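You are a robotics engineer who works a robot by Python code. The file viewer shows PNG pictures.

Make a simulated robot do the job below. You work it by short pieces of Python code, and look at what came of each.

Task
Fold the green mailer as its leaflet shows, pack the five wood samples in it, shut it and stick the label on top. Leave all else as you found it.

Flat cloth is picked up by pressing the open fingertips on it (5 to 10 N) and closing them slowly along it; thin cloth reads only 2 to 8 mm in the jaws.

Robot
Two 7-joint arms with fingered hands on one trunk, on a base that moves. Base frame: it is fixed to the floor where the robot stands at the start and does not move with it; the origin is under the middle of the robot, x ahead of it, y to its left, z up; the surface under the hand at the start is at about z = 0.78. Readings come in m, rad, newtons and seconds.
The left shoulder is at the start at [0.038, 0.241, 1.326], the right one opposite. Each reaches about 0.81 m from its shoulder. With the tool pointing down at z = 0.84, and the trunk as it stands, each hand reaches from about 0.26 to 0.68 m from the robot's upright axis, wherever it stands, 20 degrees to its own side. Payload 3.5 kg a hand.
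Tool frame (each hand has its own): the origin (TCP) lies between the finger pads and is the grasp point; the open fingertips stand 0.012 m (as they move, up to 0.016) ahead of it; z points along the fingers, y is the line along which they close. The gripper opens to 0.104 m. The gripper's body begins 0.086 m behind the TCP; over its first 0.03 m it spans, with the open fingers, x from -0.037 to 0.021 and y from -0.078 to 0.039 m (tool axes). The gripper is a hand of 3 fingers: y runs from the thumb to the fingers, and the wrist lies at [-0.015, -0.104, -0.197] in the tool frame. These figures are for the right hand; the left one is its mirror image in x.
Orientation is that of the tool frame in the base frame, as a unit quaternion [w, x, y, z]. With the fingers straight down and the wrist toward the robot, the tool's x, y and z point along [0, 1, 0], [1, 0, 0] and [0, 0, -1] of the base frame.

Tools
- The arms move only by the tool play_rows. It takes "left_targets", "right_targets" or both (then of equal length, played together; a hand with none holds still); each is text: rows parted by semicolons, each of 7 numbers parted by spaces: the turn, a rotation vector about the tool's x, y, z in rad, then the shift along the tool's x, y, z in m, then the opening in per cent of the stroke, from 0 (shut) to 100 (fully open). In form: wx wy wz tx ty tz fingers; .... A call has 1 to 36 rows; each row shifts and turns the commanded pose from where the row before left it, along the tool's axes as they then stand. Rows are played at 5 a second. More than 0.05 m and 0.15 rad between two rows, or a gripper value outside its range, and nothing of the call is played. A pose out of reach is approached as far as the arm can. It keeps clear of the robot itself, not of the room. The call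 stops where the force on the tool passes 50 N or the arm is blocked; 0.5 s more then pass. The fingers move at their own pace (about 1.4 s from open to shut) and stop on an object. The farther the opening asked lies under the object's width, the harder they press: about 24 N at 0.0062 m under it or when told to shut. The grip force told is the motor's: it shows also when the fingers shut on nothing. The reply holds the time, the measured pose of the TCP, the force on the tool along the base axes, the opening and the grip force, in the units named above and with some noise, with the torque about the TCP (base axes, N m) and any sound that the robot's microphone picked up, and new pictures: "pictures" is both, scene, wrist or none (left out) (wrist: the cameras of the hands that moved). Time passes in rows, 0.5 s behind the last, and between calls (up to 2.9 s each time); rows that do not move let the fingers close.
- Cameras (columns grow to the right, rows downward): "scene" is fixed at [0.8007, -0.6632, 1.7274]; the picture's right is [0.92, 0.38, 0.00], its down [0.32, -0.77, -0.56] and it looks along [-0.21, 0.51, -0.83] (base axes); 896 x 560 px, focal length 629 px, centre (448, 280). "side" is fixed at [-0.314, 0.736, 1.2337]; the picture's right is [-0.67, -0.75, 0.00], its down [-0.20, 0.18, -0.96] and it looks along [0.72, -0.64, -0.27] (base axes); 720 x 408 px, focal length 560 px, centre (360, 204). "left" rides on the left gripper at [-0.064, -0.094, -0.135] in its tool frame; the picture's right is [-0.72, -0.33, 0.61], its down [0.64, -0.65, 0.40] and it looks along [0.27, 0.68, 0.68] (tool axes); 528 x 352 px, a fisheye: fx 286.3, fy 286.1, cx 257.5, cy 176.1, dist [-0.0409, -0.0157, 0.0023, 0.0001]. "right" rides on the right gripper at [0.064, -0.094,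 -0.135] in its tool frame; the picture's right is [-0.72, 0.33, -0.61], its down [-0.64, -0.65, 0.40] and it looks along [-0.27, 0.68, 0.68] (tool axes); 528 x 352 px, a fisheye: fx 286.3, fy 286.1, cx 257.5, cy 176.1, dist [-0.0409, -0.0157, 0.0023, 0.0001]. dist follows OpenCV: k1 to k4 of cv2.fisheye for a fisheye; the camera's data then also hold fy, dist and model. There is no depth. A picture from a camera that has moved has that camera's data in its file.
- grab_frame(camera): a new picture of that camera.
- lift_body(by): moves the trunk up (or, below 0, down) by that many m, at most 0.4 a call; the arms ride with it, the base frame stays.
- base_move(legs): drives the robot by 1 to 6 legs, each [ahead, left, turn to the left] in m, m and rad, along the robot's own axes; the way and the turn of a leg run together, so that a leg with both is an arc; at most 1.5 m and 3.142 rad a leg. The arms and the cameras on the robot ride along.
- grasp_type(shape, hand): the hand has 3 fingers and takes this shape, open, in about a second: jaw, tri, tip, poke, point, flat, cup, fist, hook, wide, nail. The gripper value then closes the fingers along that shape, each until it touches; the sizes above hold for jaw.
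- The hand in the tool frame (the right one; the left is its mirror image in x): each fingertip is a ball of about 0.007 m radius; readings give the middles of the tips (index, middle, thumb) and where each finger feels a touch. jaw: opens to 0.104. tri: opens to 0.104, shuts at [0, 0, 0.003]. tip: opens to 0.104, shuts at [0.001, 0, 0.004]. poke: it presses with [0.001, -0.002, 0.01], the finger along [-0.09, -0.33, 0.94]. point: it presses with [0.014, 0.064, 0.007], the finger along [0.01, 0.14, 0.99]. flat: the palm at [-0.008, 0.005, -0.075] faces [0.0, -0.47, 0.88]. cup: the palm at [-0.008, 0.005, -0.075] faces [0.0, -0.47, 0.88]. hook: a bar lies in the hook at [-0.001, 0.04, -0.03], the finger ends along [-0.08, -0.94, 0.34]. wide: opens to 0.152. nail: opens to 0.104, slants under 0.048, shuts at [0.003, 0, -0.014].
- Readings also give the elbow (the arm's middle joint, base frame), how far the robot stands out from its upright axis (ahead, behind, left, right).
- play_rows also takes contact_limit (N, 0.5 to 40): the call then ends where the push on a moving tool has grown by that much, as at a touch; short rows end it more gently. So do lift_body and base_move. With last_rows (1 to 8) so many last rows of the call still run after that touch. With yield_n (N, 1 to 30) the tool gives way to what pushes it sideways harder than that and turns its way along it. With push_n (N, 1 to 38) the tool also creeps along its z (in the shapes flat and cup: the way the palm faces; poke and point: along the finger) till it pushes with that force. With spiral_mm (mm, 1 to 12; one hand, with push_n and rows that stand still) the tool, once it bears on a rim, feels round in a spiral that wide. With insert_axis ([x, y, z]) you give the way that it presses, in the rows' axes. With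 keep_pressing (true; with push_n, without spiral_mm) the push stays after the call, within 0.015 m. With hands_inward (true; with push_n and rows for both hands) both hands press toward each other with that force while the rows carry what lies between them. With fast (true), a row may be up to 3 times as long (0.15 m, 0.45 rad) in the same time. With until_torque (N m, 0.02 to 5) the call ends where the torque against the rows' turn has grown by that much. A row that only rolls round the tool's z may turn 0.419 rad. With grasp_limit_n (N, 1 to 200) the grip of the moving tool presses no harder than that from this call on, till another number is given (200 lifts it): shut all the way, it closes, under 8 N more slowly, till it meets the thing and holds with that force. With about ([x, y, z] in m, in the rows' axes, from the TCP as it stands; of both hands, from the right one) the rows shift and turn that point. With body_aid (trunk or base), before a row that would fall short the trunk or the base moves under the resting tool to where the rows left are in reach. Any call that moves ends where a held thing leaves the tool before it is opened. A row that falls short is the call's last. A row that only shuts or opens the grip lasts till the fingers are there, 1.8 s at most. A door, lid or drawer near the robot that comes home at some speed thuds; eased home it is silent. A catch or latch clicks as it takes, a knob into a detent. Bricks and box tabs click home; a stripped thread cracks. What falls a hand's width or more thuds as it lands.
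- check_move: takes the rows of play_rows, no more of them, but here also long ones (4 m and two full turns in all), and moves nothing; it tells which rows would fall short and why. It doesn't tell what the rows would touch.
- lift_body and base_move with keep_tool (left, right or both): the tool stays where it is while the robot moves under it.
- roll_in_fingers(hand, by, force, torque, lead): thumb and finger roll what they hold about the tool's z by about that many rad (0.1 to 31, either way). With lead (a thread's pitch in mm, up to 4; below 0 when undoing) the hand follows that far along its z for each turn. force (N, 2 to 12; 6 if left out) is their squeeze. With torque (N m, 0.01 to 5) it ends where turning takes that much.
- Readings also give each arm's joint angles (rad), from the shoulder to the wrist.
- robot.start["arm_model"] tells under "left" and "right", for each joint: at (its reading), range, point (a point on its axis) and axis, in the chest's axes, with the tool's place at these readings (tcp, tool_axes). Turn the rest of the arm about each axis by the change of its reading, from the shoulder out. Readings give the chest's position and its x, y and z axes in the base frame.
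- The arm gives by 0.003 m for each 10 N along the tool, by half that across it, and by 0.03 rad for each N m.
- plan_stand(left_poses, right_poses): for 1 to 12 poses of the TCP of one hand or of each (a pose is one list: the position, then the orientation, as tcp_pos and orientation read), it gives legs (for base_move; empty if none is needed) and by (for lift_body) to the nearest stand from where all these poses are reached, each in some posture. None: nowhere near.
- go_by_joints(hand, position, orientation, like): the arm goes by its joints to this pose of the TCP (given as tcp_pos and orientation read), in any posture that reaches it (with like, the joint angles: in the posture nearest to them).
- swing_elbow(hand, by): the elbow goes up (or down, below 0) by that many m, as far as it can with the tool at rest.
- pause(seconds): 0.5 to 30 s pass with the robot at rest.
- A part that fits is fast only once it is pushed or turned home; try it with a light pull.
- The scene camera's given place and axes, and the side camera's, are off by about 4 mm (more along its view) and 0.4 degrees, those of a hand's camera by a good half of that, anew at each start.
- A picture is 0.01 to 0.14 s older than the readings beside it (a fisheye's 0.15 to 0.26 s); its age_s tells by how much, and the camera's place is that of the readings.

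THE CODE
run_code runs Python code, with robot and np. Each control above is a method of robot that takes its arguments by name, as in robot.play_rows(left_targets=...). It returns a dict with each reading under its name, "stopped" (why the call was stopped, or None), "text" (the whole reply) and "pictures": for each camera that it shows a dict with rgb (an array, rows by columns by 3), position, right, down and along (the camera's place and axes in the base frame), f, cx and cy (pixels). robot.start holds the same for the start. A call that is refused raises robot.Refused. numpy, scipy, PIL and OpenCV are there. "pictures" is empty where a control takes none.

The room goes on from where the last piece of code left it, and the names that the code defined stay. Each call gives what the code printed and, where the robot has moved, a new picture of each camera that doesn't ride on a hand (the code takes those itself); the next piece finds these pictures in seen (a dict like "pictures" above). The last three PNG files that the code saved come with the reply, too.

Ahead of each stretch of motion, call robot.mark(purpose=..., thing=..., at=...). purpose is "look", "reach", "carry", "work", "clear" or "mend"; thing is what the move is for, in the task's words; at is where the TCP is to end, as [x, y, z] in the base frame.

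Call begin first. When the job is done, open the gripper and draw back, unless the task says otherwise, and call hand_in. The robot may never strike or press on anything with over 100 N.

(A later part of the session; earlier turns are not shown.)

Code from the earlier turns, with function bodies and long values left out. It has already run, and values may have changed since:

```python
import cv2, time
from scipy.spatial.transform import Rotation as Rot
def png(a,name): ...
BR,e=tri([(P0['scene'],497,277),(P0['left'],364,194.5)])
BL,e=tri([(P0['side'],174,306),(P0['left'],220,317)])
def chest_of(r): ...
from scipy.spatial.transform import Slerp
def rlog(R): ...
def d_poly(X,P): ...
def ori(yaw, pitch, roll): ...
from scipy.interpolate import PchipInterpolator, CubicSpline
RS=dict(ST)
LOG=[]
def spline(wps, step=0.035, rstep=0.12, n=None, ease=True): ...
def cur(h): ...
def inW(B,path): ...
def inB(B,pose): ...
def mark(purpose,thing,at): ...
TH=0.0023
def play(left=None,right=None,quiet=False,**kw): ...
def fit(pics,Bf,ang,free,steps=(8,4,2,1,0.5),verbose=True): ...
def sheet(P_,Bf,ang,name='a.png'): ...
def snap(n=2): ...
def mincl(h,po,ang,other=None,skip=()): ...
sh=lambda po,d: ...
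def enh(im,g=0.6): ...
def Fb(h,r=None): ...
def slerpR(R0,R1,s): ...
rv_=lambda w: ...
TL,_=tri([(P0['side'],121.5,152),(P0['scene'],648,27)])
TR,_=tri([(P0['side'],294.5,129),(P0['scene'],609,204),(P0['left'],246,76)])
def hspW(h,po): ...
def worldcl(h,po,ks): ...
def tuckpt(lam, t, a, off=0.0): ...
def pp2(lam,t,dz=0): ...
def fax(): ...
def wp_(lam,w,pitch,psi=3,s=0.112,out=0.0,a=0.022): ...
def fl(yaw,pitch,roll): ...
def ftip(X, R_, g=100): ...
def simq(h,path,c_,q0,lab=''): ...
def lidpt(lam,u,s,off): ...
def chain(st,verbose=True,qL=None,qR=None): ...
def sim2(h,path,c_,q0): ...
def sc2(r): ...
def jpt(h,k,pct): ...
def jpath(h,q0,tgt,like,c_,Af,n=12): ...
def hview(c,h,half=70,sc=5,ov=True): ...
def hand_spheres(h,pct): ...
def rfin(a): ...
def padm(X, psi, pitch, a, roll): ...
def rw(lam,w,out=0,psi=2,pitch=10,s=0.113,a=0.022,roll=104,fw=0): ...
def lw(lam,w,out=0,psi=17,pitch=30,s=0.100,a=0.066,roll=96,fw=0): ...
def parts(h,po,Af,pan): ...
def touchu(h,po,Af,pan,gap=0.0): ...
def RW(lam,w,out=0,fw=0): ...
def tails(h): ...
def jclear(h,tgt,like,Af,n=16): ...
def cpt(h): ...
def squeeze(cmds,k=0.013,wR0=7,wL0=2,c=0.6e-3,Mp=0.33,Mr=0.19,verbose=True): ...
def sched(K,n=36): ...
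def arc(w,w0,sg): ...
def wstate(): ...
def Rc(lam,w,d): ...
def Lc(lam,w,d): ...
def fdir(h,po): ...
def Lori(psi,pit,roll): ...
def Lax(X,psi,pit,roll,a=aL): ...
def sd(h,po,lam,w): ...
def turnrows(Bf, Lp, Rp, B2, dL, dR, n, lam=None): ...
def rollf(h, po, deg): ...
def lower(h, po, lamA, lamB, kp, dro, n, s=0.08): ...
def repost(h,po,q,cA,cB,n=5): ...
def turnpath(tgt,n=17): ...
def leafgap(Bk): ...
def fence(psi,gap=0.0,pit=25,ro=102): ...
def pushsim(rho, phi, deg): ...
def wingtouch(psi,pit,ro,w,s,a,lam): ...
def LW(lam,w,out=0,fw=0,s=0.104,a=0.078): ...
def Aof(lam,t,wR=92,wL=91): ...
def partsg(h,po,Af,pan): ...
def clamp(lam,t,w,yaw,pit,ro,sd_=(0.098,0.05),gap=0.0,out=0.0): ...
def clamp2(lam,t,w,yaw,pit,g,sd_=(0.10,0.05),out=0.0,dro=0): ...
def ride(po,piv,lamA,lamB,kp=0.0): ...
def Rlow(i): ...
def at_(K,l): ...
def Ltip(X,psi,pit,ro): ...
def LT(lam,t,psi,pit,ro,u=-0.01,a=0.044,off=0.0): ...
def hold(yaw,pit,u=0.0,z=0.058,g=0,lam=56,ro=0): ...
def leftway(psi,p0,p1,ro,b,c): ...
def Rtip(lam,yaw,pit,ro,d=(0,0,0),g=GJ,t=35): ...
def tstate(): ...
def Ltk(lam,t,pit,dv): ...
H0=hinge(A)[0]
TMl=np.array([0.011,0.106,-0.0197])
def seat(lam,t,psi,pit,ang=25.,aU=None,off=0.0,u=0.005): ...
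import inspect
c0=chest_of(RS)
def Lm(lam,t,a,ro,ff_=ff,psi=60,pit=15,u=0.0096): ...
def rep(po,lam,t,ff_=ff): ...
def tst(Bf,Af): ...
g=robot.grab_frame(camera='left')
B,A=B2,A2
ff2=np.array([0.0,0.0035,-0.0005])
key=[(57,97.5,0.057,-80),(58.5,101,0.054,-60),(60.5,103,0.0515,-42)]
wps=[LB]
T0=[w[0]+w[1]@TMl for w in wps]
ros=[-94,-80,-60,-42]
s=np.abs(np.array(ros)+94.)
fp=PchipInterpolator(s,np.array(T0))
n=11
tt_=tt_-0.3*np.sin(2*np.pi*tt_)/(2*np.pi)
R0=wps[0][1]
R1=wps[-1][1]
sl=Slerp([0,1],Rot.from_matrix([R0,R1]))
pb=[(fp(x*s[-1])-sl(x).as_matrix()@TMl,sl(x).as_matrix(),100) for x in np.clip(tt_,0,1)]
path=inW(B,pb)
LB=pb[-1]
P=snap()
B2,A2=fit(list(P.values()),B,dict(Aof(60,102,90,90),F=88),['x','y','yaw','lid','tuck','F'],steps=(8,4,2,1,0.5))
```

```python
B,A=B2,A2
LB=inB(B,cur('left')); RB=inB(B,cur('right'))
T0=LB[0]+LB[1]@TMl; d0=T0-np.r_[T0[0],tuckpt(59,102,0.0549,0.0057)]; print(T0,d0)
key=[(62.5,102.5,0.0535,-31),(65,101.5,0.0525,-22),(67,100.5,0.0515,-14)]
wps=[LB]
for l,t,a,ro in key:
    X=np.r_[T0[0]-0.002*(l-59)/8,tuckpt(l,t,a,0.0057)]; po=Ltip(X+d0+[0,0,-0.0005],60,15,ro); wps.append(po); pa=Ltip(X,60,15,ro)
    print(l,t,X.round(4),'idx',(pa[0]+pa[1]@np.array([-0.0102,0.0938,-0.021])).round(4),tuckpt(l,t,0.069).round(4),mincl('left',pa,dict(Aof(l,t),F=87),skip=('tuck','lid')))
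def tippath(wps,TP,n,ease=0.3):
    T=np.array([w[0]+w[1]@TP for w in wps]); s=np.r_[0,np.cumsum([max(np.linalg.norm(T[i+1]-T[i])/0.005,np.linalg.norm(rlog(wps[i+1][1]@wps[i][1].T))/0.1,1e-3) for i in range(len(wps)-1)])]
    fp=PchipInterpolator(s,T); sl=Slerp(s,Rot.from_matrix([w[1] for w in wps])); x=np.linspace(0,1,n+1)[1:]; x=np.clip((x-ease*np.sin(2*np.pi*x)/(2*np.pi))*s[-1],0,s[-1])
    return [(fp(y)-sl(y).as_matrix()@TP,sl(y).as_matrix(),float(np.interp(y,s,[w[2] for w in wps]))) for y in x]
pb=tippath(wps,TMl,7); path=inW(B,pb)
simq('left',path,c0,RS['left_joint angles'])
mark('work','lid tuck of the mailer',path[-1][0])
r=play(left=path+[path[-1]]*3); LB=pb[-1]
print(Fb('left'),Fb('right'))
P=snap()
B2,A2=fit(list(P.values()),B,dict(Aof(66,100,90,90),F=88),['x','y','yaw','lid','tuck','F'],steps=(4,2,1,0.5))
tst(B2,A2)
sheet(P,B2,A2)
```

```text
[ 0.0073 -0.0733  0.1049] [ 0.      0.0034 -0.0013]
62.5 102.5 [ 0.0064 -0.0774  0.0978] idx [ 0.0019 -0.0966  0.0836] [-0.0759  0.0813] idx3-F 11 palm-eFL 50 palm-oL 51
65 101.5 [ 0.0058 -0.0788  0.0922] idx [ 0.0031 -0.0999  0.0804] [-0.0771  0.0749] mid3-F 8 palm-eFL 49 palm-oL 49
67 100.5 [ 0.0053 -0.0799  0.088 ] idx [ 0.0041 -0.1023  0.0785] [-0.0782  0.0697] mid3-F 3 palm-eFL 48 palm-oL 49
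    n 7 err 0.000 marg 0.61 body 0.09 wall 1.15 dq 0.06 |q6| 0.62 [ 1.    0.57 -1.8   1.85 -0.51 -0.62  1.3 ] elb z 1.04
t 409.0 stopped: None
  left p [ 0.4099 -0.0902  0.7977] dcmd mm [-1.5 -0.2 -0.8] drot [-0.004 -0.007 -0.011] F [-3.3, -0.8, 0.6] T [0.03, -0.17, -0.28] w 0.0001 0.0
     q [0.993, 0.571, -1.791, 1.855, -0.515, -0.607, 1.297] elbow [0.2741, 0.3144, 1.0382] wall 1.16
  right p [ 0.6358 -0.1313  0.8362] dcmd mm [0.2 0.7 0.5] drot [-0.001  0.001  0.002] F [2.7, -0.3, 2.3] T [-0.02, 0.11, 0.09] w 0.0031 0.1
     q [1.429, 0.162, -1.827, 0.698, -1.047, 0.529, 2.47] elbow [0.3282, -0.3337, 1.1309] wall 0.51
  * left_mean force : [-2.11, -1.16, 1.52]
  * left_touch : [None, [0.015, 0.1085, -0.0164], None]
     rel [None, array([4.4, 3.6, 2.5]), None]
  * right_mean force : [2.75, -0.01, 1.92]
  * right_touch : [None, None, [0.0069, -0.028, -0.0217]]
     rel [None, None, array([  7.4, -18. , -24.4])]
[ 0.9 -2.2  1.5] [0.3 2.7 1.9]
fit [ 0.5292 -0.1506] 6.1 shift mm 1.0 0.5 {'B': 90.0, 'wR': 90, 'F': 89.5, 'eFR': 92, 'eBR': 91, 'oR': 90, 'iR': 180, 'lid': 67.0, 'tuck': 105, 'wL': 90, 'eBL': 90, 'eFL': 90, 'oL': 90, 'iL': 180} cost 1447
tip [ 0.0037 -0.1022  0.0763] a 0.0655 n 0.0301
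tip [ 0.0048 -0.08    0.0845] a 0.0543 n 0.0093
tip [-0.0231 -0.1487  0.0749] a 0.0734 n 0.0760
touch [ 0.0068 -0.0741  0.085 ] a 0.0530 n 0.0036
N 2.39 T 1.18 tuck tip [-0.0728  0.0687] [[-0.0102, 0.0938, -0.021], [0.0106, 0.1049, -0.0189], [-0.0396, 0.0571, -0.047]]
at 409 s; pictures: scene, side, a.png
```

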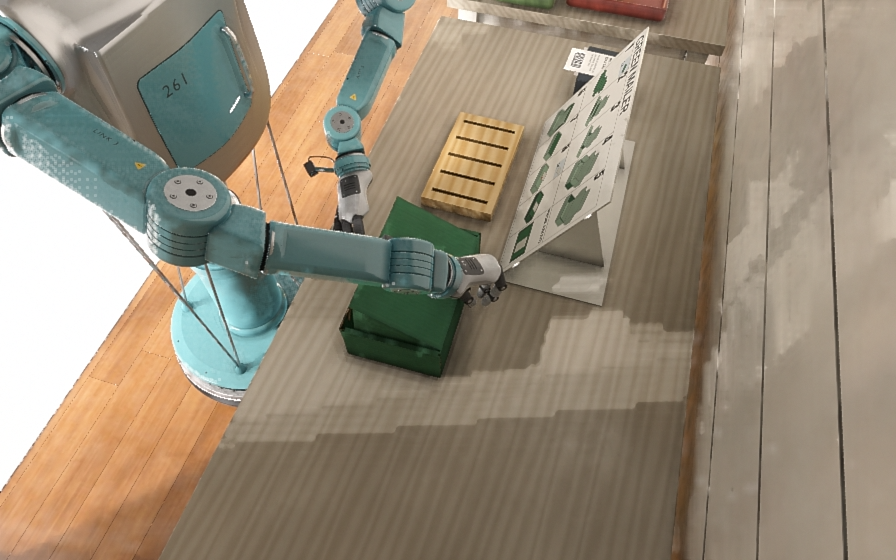

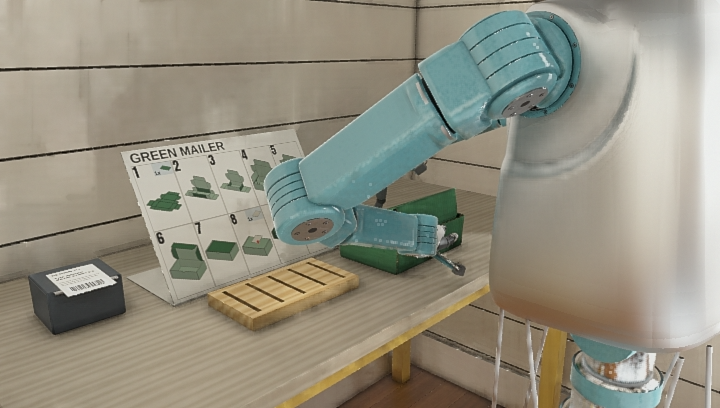

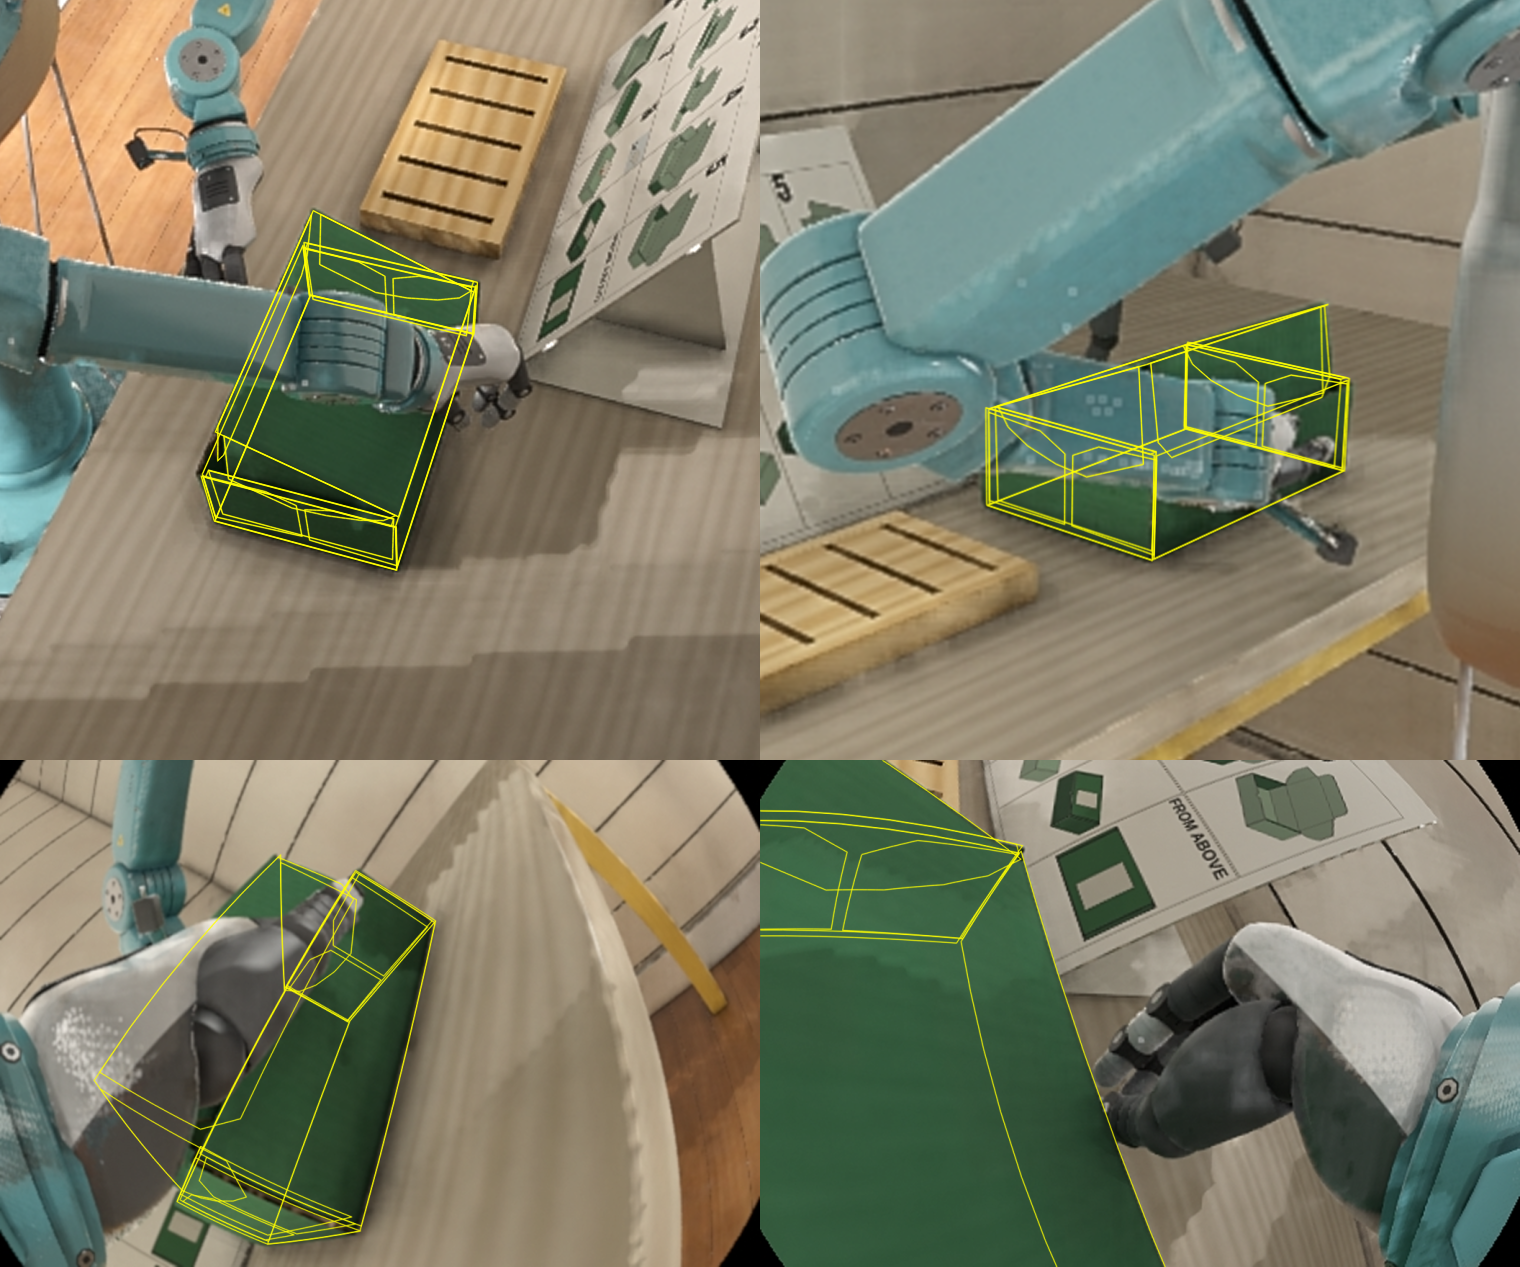

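```python
P=snap()
png(np.concatenate([cv2.resize(enh(P['scene']['rgb'])[270:390,320:440],(840,840),interpolation=cv2.INTER_CUBIC),cv2.resize(enh(P['side']['rgb'])[175:275,385:485],(840,840),interpolation=cv2.INTER_CUBIC)],1),'b.png')
B2,A2=fit(list(P.values()),B2,dict(Aof(67,101,90,90),F=88),['x','y','yaw','lid','F'],steps=(2,1,0.5))
tst(B2,A2)
print(inB(B2,cur('right'))[0], leafgap(B2))
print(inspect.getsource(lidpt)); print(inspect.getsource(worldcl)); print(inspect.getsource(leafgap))
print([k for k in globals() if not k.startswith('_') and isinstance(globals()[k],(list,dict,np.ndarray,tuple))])
```

```text
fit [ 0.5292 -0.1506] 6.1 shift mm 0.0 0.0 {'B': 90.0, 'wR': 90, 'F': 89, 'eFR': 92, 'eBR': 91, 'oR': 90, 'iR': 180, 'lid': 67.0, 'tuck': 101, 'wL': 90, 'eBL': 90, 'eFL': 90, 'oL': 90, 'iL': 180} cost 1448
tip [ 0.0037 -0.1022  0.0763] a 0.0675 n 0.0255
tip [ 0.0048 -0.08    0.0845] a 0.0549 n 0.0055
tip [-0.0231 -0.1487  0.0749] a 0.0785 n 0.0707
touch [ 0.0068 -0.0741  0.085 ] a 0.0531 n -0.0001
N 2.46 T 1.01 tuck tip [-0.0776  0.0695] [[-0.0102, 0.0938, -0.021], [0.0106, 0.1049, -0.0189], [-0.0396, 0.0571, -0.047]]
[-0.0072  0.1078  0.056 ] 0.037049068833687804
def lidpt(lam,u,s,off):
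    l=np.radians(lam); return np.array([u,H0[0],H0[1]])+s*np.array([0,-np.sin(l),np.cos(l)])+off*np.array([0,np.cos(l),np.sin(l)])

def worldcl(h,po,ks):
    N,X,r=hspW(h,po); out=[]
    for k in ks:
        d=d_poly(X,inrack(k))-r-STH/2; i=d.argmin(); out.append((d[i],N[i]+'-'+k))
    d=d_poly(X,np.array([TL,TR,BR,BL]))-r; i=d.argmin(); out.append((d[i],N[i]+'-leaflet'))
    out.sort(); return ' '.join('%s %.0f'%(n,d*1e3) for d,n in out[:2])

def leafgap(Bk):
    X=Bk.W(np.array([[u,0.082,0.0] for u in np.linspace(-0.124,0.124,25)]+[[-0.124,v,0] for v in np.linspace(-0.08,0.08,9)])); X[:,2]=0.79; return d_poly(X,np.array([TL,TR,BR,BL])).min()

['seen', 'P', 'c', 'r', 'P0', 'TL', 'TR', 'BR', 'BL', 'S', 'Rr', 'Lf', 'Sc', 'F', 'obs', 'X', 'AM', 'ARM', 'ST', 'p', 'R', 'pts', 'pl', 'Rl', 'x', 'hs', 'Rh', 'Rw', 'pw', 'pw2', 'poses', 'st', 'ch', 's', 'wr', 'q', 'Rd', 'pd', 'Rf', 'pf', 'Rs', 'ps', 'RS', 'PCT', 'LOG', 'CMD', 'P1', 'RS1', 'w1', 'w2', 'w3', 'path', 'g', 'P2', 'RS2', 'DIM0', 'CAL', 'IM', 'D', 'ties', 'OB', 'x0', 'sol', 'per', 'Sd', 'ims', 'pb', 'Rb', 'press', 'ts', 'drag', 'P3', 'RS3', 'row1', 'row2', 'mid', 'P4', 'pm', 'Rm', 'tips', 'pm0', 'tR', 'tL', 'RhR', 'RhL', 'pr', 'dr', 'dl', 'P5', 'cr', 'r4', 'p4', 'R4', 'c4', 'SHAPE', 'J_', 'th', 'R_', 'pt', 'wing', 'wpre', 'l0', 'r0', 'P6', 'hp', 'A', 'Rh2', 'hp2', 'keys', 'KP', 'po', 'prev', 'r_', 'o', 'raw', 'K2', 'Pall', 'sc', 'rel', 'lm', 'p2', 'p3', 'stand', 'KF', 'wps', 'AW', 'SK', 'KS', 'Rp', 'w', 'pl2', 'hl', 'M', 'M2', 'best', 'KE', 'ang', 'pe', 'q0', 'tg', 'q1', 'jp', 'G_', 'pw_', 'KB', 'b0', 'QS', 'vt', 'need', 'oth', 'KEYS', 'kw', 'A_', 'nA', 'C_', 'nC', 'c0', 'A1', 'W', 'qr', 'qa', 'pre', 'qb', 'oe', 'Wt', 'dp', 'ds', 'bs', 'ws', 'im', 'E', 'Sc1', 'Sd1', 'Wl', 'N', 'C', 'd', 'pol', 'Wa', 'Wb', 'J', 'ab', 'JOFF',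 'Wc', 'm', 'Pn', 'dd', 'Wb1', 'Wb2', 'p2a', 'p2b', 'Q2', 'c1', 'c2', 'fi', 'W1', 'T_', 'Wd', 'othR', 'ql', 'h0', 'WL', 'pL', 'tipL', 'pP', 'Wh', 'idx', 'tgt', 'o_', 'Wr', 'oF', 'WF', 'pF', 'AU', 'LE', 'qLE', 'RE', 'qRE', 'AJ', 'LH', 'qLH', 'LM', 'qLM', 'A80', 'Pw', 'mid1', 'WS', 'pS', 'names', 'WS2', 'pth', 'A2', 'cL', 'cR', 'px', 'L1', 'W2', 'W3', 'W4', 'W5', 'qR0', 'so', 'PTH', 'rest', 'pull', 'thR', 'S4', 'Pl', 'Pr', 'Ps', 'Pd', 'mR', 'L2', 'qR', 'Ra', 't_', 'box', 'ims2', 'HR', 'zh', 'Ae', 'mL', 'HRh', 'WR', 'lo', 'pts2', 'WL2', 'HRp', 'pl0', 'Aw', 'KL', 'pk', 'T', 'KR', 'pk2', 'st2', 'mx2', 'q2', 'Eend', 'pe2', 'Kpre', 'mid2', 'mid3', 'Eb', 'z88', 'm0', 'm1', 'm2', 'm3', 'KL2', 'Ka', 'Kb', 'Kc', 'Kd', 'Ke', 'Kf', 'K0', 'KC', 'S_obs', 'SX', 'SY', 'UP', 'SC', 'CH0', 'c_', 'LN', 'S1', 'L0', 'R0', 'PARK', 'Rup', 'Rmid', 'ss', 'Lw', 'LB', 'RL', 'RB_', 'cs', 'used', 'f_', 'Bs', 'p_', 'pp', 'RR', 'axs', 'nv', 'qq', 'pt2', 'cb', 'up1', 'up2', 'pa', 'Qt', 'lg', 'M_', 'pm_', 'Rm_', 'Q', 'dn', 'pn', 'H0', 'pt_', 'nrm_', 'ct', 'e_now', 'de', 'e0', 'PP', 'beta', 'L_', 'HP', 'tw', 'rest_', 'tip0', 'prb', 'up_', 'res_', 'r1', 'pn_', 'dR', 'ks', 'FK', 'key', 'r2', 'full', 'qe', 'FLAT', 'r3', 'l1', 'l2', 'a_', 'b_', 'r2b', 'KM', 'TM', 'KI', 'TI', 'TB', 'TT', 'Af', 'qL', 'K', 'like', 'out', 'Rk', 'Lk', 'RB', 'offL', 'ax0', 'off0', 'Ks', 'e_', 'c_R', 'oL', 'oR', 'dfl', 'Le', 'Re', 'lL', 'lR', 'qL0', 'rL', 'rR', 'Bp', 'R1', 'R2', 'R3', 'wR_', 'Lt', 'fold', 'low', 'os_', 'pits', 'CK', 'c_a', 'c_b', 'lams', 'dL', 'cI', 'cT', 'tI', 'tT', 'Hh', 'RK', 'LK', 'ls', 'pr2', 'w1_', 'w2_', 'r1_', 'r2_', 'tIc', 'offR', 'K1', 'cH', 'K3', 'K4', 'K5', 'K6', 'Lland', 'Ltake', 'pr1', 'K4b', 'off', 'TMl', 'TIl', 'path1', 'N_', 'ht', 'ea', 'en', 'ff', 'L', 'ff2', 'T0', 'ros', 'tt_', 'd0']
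at 409 s; pictures: b.png
```

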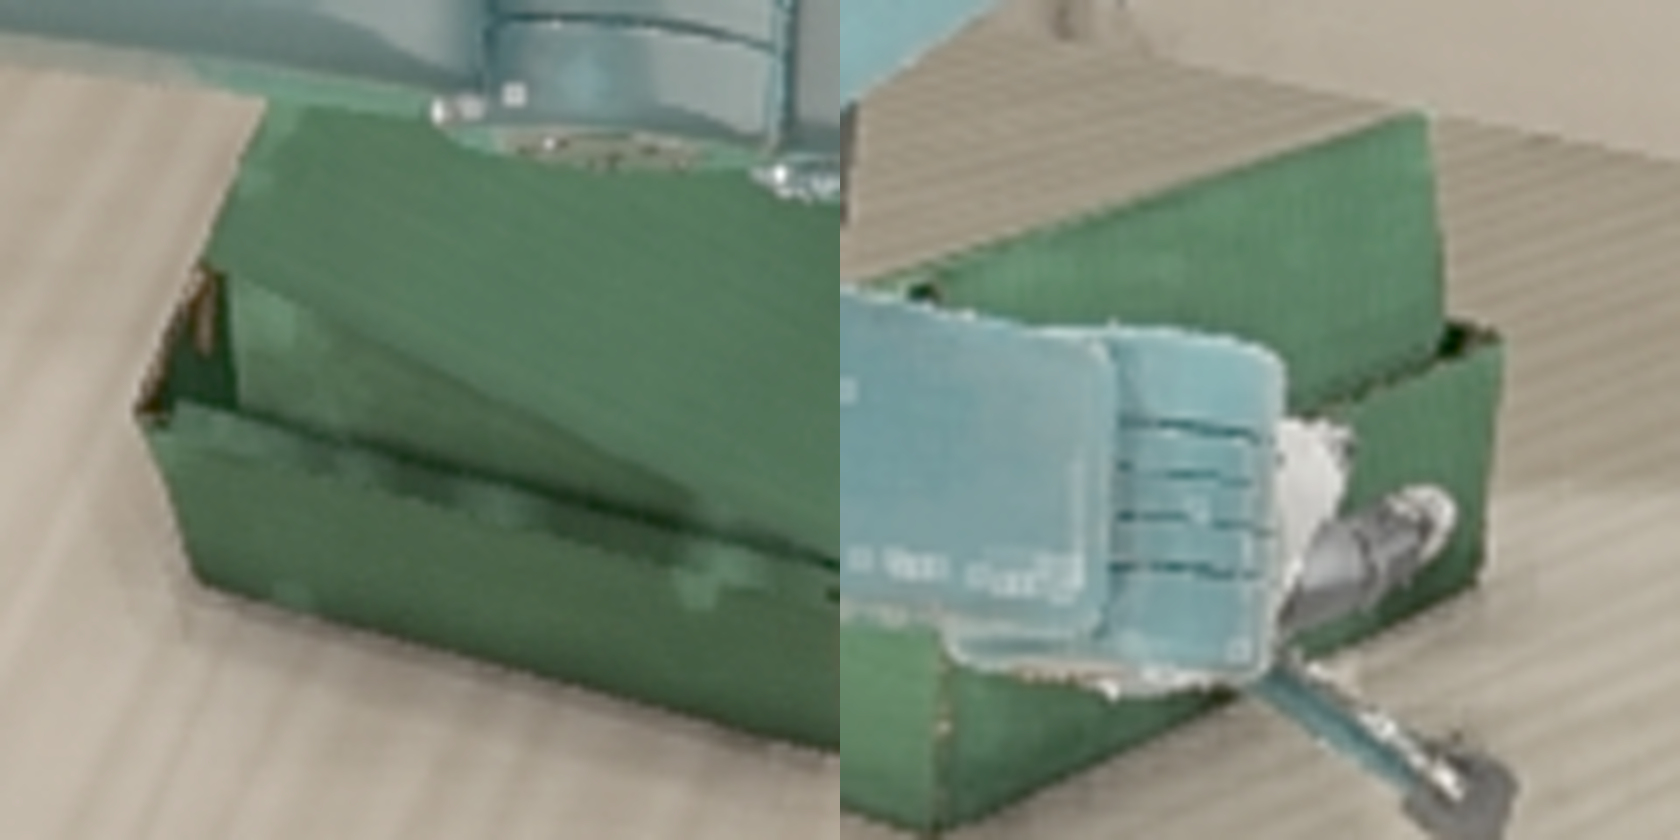

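```python
B,A=B2,dict(A2,F=87)
LB=inB(B,cur('left')); RB=inB(B,cur('right')); c0=chest_of(RS); qR=np.array(RS['right_joint angles'])
def onlid(lam,u,s,R_,g,off=0.0,h='right'):
    N,C,r=hand_spheres(h,g); X=C@R_.T; l=np.radians(lam); n=np.array([0,np.cos(l),np.sin(l)]); d=X@n-r; i=d.argmin()
    return (lidpt(lam,u,s,TH/2+off+r[i])-X[i],R_,g),N[i]
def leafcl(h,poW):
    N,X,r=hspW(h,poW); return (d_poly(X,np.array([TL,TR,BR,BL]))-r).min()
for yaw,pit in [(-42,85),(-25,80),(-10,75),(5,70)]:
    R1=ori(yaw,pit,0); R0=RB[1]
    e,n=onlid(72,0.015,0.118,R1,4); t0,_=onlid(64,0.015,0.116,R1,4,off=0.004)
    wps=[RB,sh(RB,[0,0.003,0.022]),(np.array([-0.004,0.098,0.112]),slerpR(R0,R1,0.15),4),(np.array([0.006,0.04,0.148]),slerpR(R0,R1,0.6),4),sh(t0,[0,0.006,0.006]),e]
    pb=spline(wps,step=0.035); path=inW(B,pb); print(yaw,pit,n,len(pb),'leaf %.3f'%min(leafcl('right',x) for x in path))
    print('   ',[mincl('right',x,A,other=LB).split(' ')[0:2] for x in pb])
    q=simq('right',path,c0,qR); e2,_=onlid(90,0.015,0.118,R1,4); simq('right',inW(B,spline([e,e2])),c0,q)
```

```text
-42 85 th3 7 leaf 0.061
    [['th3-B', '9'], ['th3-B', '19'], ['th3-lid', '32'], ['th3-lid', '35'], ['th3-lid', '25'], ['th3-lid', '14'], ['th3-lid', '-8']]
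    n 7 err 0.013 marg 0.01 body 0.17 wall 0.44 dq 0.27 |q6| 0.01 [ 2.05  0.37 -2.56  1.68 -0.99  0.01  2.99] elb z 1.29
    n 2 err 0.017 marg 0.01 body 0.20 wall 0.44 dq 0.05 |q6| 0.01 [ 1.95  0.37 -2.56  1.64 -1.04 -0.04  2.99] elb z 1.27
-25 80 th3 7 leaf 0.061
    [['th3-B', '9'], ['th3-B', '19'], ['th3-lid', '32'], ['th3-lid', '35'], ['th3-lid', '24'], ['th3-lid', '14'], ['th3-lid', '-8']]
    n 7 err 0.057 marg 0.01 body 0.17 wall 0.43 dq 0.34 |q6| 0.02 [ 2.01  0.43 -2.56  1.66 -0.83 -0.09  2.99] elb z 1.28
    n 2 err 0.058 marg 0.01 body 0.18 wall 0.43 dq 0.90 |q6| 0.12 [ 1.95  0.38 -2.54  1.86  0.04 -0.52  2.12] elb z 1.26
-10 75 th3 9 leaf 0.060
    [['th3-B', '8'], ['th3-B', '17'], ['th3-lid', '27'], ['th3-lid', '34'], ['th3-lid', '33'], ['th3-lid', '27'], ['th3-lid', '21'], ['th3-lid', '12'], ['th3-lid', '-8']]
    n 9 err 0.084 marg 0.01 body 0.16 wall 0.43 dq 0.94 |q6| 0.01 [ 2.02  0.34 -2.51  1.99  0.2  -0.83  2.21] elb z 1.28
    n 2 err 0.000 marg 0.05 body 0.16 wall 0.45 dq 0.06 |q6| 0.85 [ 1.91  0.34 -2.52  1.95  0.11 -0.88  2.24] elb z 1.25
5 70 th3 11 leaf 0.060
    [['th3-B', '9'], ['th3-B', '17'], ['th3-lid', '25'], ['th3-lid', '31'], ['th3-lid', '34'], ['th3-lid', '32'], ['th3-lid', '28'], ['th3-lid', '25'], ['th3-lid', '20'], ['th3-lid', '13'], ['th3-lid', '-8']]
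    n 11 err 0.091 marg 0.01 body 0.13 wall 0.44 dq 0.96 |q6| 0.01 [ 1.98  0.22 -2.5   2.01  0.33 -1.17  2.39] elb z 1.28
    n 2 err 0.000 marg 0.04 body 0.13 wall 0.48 dq 0.05 |q6| 1.18 [ 1.88  0.2  -2.52  1.97  0.25 -1.2   2.43] elb z 1.25
at 409 s; pictures: none, as the robot has not moved
```

```python
import itertools,time
t_0=time.time(); res=[]; R0=RB[1]
def mkpath(R1,u=0.015,s=0.118,lamE=72):
    e,n=onlid(lamE,u,s,R1,4); t0,_=onlid(64,u,s-0.002,R1,4,off=0.004)
    return [RB,sh(RB,[0,0.003,0.022]),(np.array([-0.004,0.098,0.112]),slerpR(R0,R1,0.15),4),(np.array([u*0.4,0.04,0.148]),slerpR(R0,R1,0.6),4),sh(t0,[0,0.006,0.006]),e],n
for wx,wy,wz in itertools.product([-20,0,15,30,45],[-30,-15,0,15,30],[-60,-40,-20,0,20]):
    R1=rv_(np.radians([wx,wy,0.]))@rv_(np.radians([0,0,wz*1.]))@R0
    wps,n=mkpath(R1); pb=spline(wps,step=0.035); e2,_=onlid(90,0.015,0.118,R1,4)
    q,st_=sim2('right',inW(B,pb+spline([wps[-1],e2])),c0,qR)
    res.append((st_[0]<0.002,min(st_[1],0.4)+min(st_[5],0.3),wx,wy,wz,len(pb),n,st_.round(2),q.round(2),R1[:,2].round(2)))
res.sort(key=lambda x:(-x[0],-x[1]+0.02*x[5]))
for x in res[:16]: print(x[2:])
print(time.time()-t_0)
```

```text
Traceback (most recent call last):
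  File "code352", line 11, in <module>
    res.sort(key=lambda x:(-x[0],-x[1]+0.02*x[5]))
    ~~~~~~~~^^^^^^^^^^^^^^^^^^^^^^^^^^^^^^^^^^^^^^
  File "code352", line 11, in <lambda>
    res.sort(key=lambda x:(-x[0],-x[1]+0.02*x[5]))
                           ^^^^^
TypeError: The numpy boolean negative, the `-` operator, is not supported, use the `~` operator or the logical_not function instead.
at 409 s; pictures: none, as the robot has not moved
```

```python
res.sort(key=lambda x:(-int(x[0]),-x[1]+0.02*x[5]))
for x in res[:18]: print(x[2:])
print(sum(int(x[0]) for x in res))
```

```text
(-20, 0, 20, 8, 'mid3', array([0.  , 0.47, 0.17, 0.41, 0.13, 0.54, 1.14]), array([ 1.54,  0.52, -1.84,  1.27, -0.95,  0.89,  2.44]), array([-0.08, -0.3 , -0.95]))
(-20, 15, 20, 8, 'th3', array([0.  , 0.48, 0.17, 0.4 , 0.11, 0.54, 1.12]), array([ 1.36,  0.59, -1.64,  1.18, -0.77,  0.94,  2.2 ]), array([-0.33, -0.3 , -0.9 ]))
(0, 0, 20, 8, 'th3', array([0.  , 0.41, 0.17, 0.39, 0.19, 0.45, 1.14]), array([ 1.61,  0.6 , -1.97,  1.55, -1.2 ,  0.45,  2.53]), array([-0.08,  0.04, -1.  ]))
(0, 15, 20, 8, 'th3', array([0.  , 0.47, 0.17, 0.37, 0.18, 0.54, 1.12]), array([ 1.31,  0.7 , -1.61,  1.45, -0.89,  0.56,  2.09]), array([-0.33,  0.04, -0.94]))
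(15, 15, 20, 8, 'th3', array([0.  , 0.45, 0.17, 0.34, 0.23, 0.31, 1.1 ]), array([ 1.19,  0.8 , -1.55,  1.63, -1.01,  0.31,  1.96]), array([-0.33,  0.29, -0.9 ]))
(0, 30, 0, 8, 'th3', array([0.  , 0.38, 0.17, 0.35, 0.22, 0.38, 1.09]), array([ 1.1 ,  0.78, -1.44,  1.5 , -0.78,  0.38,  2.22]), array([-0.55,  0.06, -0.83]))
(-20, 30, 0, 9, 'th3', array([0.  , 0.4 , 0.17, 0.37, 0.12, 0.54, 1.11]), array([ 1.27,  0.72, -1.61,  1.34, -0.71,  0.68,  2.44]), array([-0.54, -0.26, -0.8 ]))
(0, 30, 20, 9, 'th3', array([0.  , 0.49, 0.17, 0.37, 0.14, 0.54, 1.07]), array([ 1.06,  0.68, -1.32,  1.28, -0.64,  0.76,  1.77]), array([-0.57,  0.04, -0.82]))
(-20, 30, 20, 10, 'th3', array([0.  , 0.49, 0.17, 0.41, 0.1 , 0.54, 1.08]), array([ 1.2 ,  0.48, -1.44,  0.89, -0.59,  1.1 ,  1.98]), array([-0.56, -0.28, -0.78]))
(-20, -15, 20, 8, 'idx3', array([0.  , 0.34, 0.17, 0.45, 0.12, 0.54, 1.14]), array([ 1.69,  0.38, -2.01,  1.29, -1.1 ,  0.91,  2.66]), array([ 0.18, -0.3 , -0.94]))
(-20, 15, 0, 8, 'th3', array([0.  , 0.24, 0.17, 0.38, 0.16, 0.54, 1.14]), array([ 1.53,  0.66, -1.88,  1.45, -0.95,  0.59,  2.75]), array([-0.31, -0.27, -0.91]))
(30, 30, 20, 12, 'cam', array([0.  , 0.32, 0.13, 0.37, 0.32, 0.25, 1.  ]), array([ 0.57,  0.69, -0.83,  1.53, -0.75,  0.56,  1.27]), array([-0.54,  0.5 , -0.68]))
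(-20, -30, 20, 10, 'idx3', array([0.  , 0.19, 0.17, 0.5 , 0.1 , 0.54, 1.14]), array([ 1.77,  0.2 , -2.14,  1.25, -1.19,  1.  ,  2.82]), array([ 0.42, -0.29, -0.86]))
(45, 30, 20, 13, 'cam', array([0.  , 0.41, 0.11, 0.37, 0.36, 0.11, 1.01]), array([ 0.87,  0.06, -0.6 ,  0.75, -0.88,  0.75,  0.87]), array([-0.51,  0.69, -0.52]))
(30, 15, 20, 11, 'cam', array([0.  , 0.32, 0.14, 0.35, 0.32, 0.11, 1.04]), array([ 0.9 ,  0.84, -1.29,  1.73, -1.11,  0.18,  1.72]), array([-0.32,  0.52, -0.79]))
(0, -15, 20, 8, 'idx3', array([0.  , 0.08, 0.17, 0.41, 0.21, 0.46, 1.14]), array([ 1.84,  0.47, -2.23,  1.62, -1.46,  0.46,  2.92]), array([ 0.18,  0.04, -0.98]))
(-20, 0, 0, 8, 'mid3', array([0.  , 0.01, 0.17, 0.42, 0.17, 0.5 , 1.14]), array([ 1.82,  0.47, -2.24,  1.5 , -1.02,  0.5 ,  2.99]), array([-0.06, -0.28, -0.96]))
(-20, 30, -20, 10, 'mid3', array([0.  , 0.01, 0.17, 0.37, 0.14, 0.31, 1.14]), array([ 1.64,  0.69, -2.12,  1.55, -0.69,  0.31,  2.93]), array([-0.52, -0.25, -0.82]))
59
at 409 s; pictures: none, as the robot has not moved
```

```python
R1=rv_(np.radians([-8,10,0.]))@rv_(np.radians([0,0,22.]))@R0
e,n=onlid(75,0.015,0.118,R1,4); t0,_=onlid(64,0.015,0.114,R1,4,off=0.004); t1,_=onlid(68,0.015,0.116,R1,4)
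wps=[RB,sh(RB,[0,0.003,0.022]),(np.array([-0.004,0.098,0.112]),slerpR(R0,R1,0.15),4),(np.array([0.006,0.04,0.146]),slerpR(R0,R1,0.6),4),sh(t0,[0,0.006,0.004])]
pb=spline(wps,step=0.038,ease=False); m_=(0.5*(pb[-1][0]+t1[0])+[0,-0.002,0],R1,4)
pb=[(RB[0]+[0,0.002,0.010],R0,4)]+pb+[m_,t1,onlid(71,0.015,0.117,R1,4)[0],onlid(73.5,0.015,0.118,R1,4)[0],e]
path=inW(B,pb); print(n,len(pb),'leaf %.3f'%min(leafcl('right',x) for x in path))
for x in pb: print(x[0].round(3),mincl('right',x,A,other=LB))
simq('right',path,c0,qR)
mark('reach','lid of the mailer',path[-1][0])
r=play(right=path+[path[-1]]*3); RB=pb[-1]
print(Fb('left'),Fb('right'))
P=snap()
B2,A2=fit(list(P.values()),B,dict(Aof(75,96,90,90),F=87),['x','y','yaw','lid','tuck','F'],steps=(8,4,2,1,0.5))
tst(B2,A2)
sheet(P,B2,A2)
```

```text
th3 11 leaf 0.059
[-0.007  0.11   0.066] th2-B 1 th2-lid 1 th3-table 53
[-0.006  0.108  0.092] th3-B 16 th3-lid 16 cam-tuck 79
[-0.002  0.089  0.122] th3-lid 29 th3-B 31 idx3-wL 100
[0.005 0.056 0.142] th3-lid 35 mid3-B 52 th2-tuck 93
[0.006 0.023 0.147] th3-lid 27 th2-tuck 66 mid3-B 69
[ 0.006 -0.007  0.149] th3-lid 16 th3-tuck 41 other 72
[ 0.006 -0.016  0.142] th3-lid 6 th2-tuck 30 other 61
[ 0.006 -0.02   0.135] th3-lid -2 th2-tuck 23 other 53
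[ 0.006 -0.024  0.129] th3-lid -6 th2-tuck 18 other 48
[ 0.006 -0.027  0.125] th3-lid -9 th2-tuck 14 other 43
[ 0.006 -0.027  0.122] th3-lid -9 th2-tuck 13 other 41
    n 11 err 0.000 marg 0.48 body 0.17 wall 0.39 dq 0.17 |q6| 0.54 [ 1.47  0.62 -1.69  1.35 -0.9   0.75  2.25] elb z 1.15
t 412.0 stopped: None
  left p [ 0.4109 -0.0895  0.7979] dcmd mm [-0.5  0.5 -0.6] drot [-0.002  0.002 -0.004] F [0.3, -0.7, -0.2] T [-0.05, 0.04, 0.01] w 0.0001 0.1
     q [0.995, 0.569, -1.791, 1.855, -0.506, -0.614, 1.299] elbow [0.2745, 0.3085, 1.0363] wall 1.15
  right p [ 0.5027 -0.1592  0.9012] dcmd mm [ 0.2  0.3 -0.4] drot [-0.001 -0.001  0.001] F [1.8, 0.9, 3.2] T [-0.03, 0.01, 0.02] w 0.0054 0.1
     q [1.464, 0.613, -1.691, 1.349, -0.899, 0.752, 2.246] elbow [0.2859, -0.4589, 1.1506] wall 0.39
  * left_mean force : [0.16, 0.07, -0.02]
  * right_mean force : [2.18, 0.15, 2.93]
  * right_touch : [None, None, [0.0046, -0.0124, 0.0119]]
     rel [None, None, array([ 3.9, -3.5,  9.5])]
[-0.1  0.2 -0. ] [0.1 2.2 2.9]
fit [ 0.538  -0.1487] 5.3 shift mm -1.0 9.0 {'B': 90.0, 'wR': 90, 'F': 90, 'eFR': 92, 'eBR': 91, 'oR': 90, 'iR': 180, 'lid': 77.0, 'tuck': 100, 'wL': 90, 'eBL': 90, 'eFL': 90, 'oL': 90, 'iL': 180} cost 1293
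tip [ 0.0053 -0.1101  0.0775] a 0.0359 n 0.0367
tip [ 0.0067 -0.0864  0.0857] a 0.0265 n 0.0135
tip [-0.0202 -0.1561  0.0753] a 0.0405 n 0.0826
N -0.20 T 0.01 tuck tip [-0.0752  0.0425] [[-0.0106, 0.0937, -0.0226], [0.0111, 0.1059, -0.0199], [-0.0396, 0.0571, -0.047]]
at 412 s; pictures: scene, side, a.png
```

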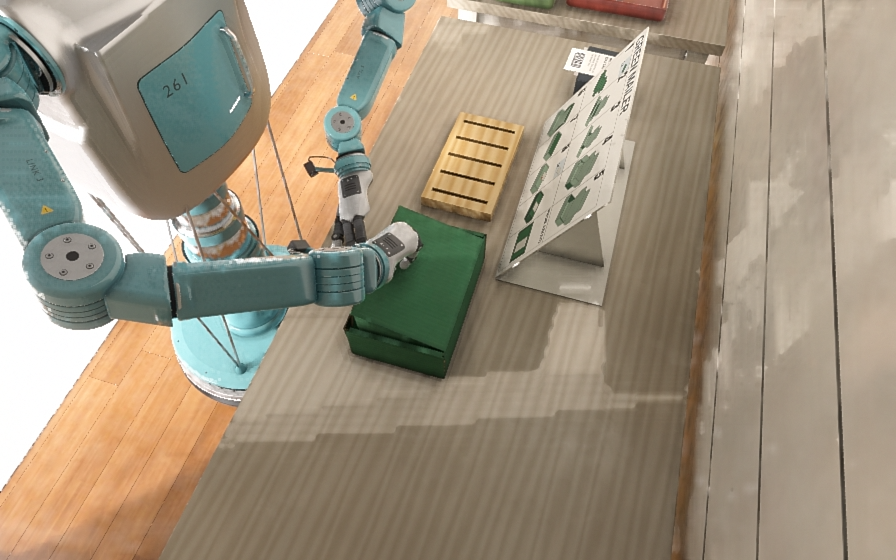

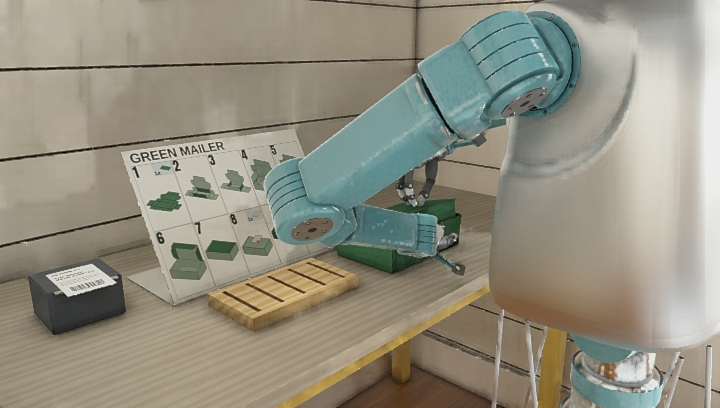

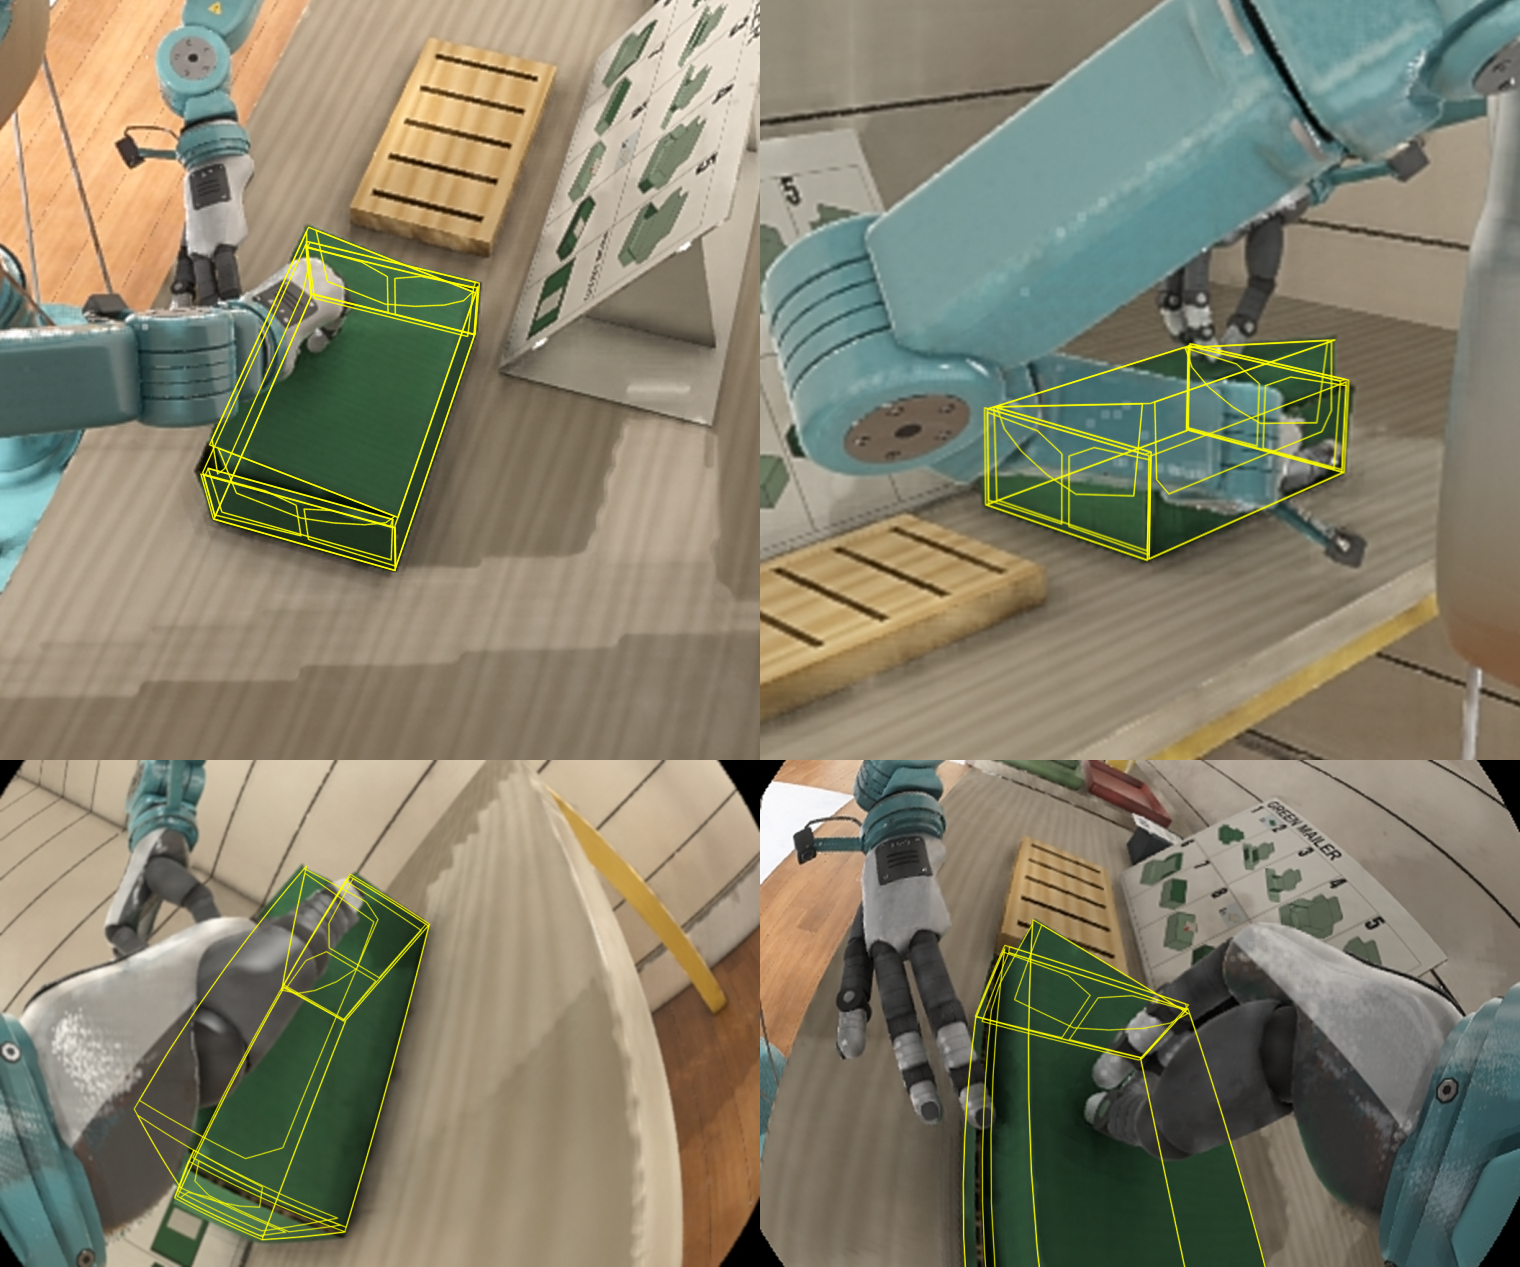

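```python
B,A=B2,dict(A2,F=87,tuck=95)
LB=inB(B,cur('left')); RB=inB(B,cur('right'))
ct=cpt('right')[0]; rel=ct[1:]-H0; print(ct,'s %.4f lam %.1f'%(np.linalg.norm(rel),np.degrees(np.arctan2(-rel[0],rel[1]))), 'leafgap',leafgap(B))
lamc=np.degrees(np.arctan2(-rel[0],rel[1]))+0.5
pb=[ride(RB,ct,lamc,l) for l in np.linspace(lamc,94.5,10)[1:]]
print([x[0].round(4) for x in pb[::4]], mincl('right',pb[-1],Aof(90,88),other=LB,skip=('lid','tuck')))
path=inW(B,pb)
mark('work','lid of the mailer',path[-1][0])
r=play(right=path,contact_limit=8)
RB=inB(B,cur('right'))
print(Fb('left'),Fb('right'),cpt('right'))
P=snap()
B2,A2=fit(list(P.values()),B,dict(Aof(90,88,90,90),F=87),['x','y','yaw','lid','F'],steps=(4,2,1,0.5))
sheet(P,B2,A2)
```

```text
[ 0.0134 -0.0469  0.1087] s 0.1299 lam 75.7 leafgap 0.02678671995374871
[array([ 0.0075, -0.0374,  0.1174]), array([ 0.0075, -0.0401,  0.0992]), array([ 0.0075, -0.0401,  0.0808])] other 26 th2-F 26 th3-floor 65
t 414.5 stopped: stopped in row 9 (right hand): the force on the tool changed by as much as was asked; the commanded pose now lies on the row's line, as far along as the tool got
  left p [ 0.4105 -0.0897  0.7982] dcmd mm [-0.9  0.3 -0.3] drot [-0.002 -0.    -0.003] F [-0.2, -0.3, 0.0] T [-0.01, -0.03, 0.0] w 0.0001 0.1
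     q [0.997, 0.569, -1.792, 1.855, -0.506, -0.614, 1.297] elbow [0.2745, 0.3085, 1.0363] wall 1.15
  right p [ 0.4997 -0.1594  0.8689] dcmd mm [ 1.8 -0.1 -0.1] drot [-0.003 -0.     0.001] F [-1.7, -0.1, 2.9] T [-0.07, -0.01, -0.02] w 0.0035 0.0
     q [1.395, 0.593, -1.688, 1.304, -0.897, 0.728, 2.182] elbow [0.2833, -0.4574, 1.1323] wall 0.39
  * right_touch : [None, None, [-0.0077, -0.0112, 0.011]]
     rel [None, None, array([-6.5, -1.1,  8.2])]
[ 0.3 -0.2  0. ] [-0.1 -1.7  2.9] [array([ 0.0174, -0.0383,  0.0751])]
fit [ 0.5375 -0.1487] 5.3 shift mm 0.0 -0.5 {'B': 90.0, 'wR': 90, 'F': 89, 'eFR': 92, 'eBR': 91, 'oR': 90, 'iR': 180, 'lid': 90.0, 'tuck': 88, 'wL': 90, 'eBL': 90, 'eFL': 90, 'oL': 90, 'iL': 180} cost 1429
at 414 s; pictures: scene, side, a.png
```

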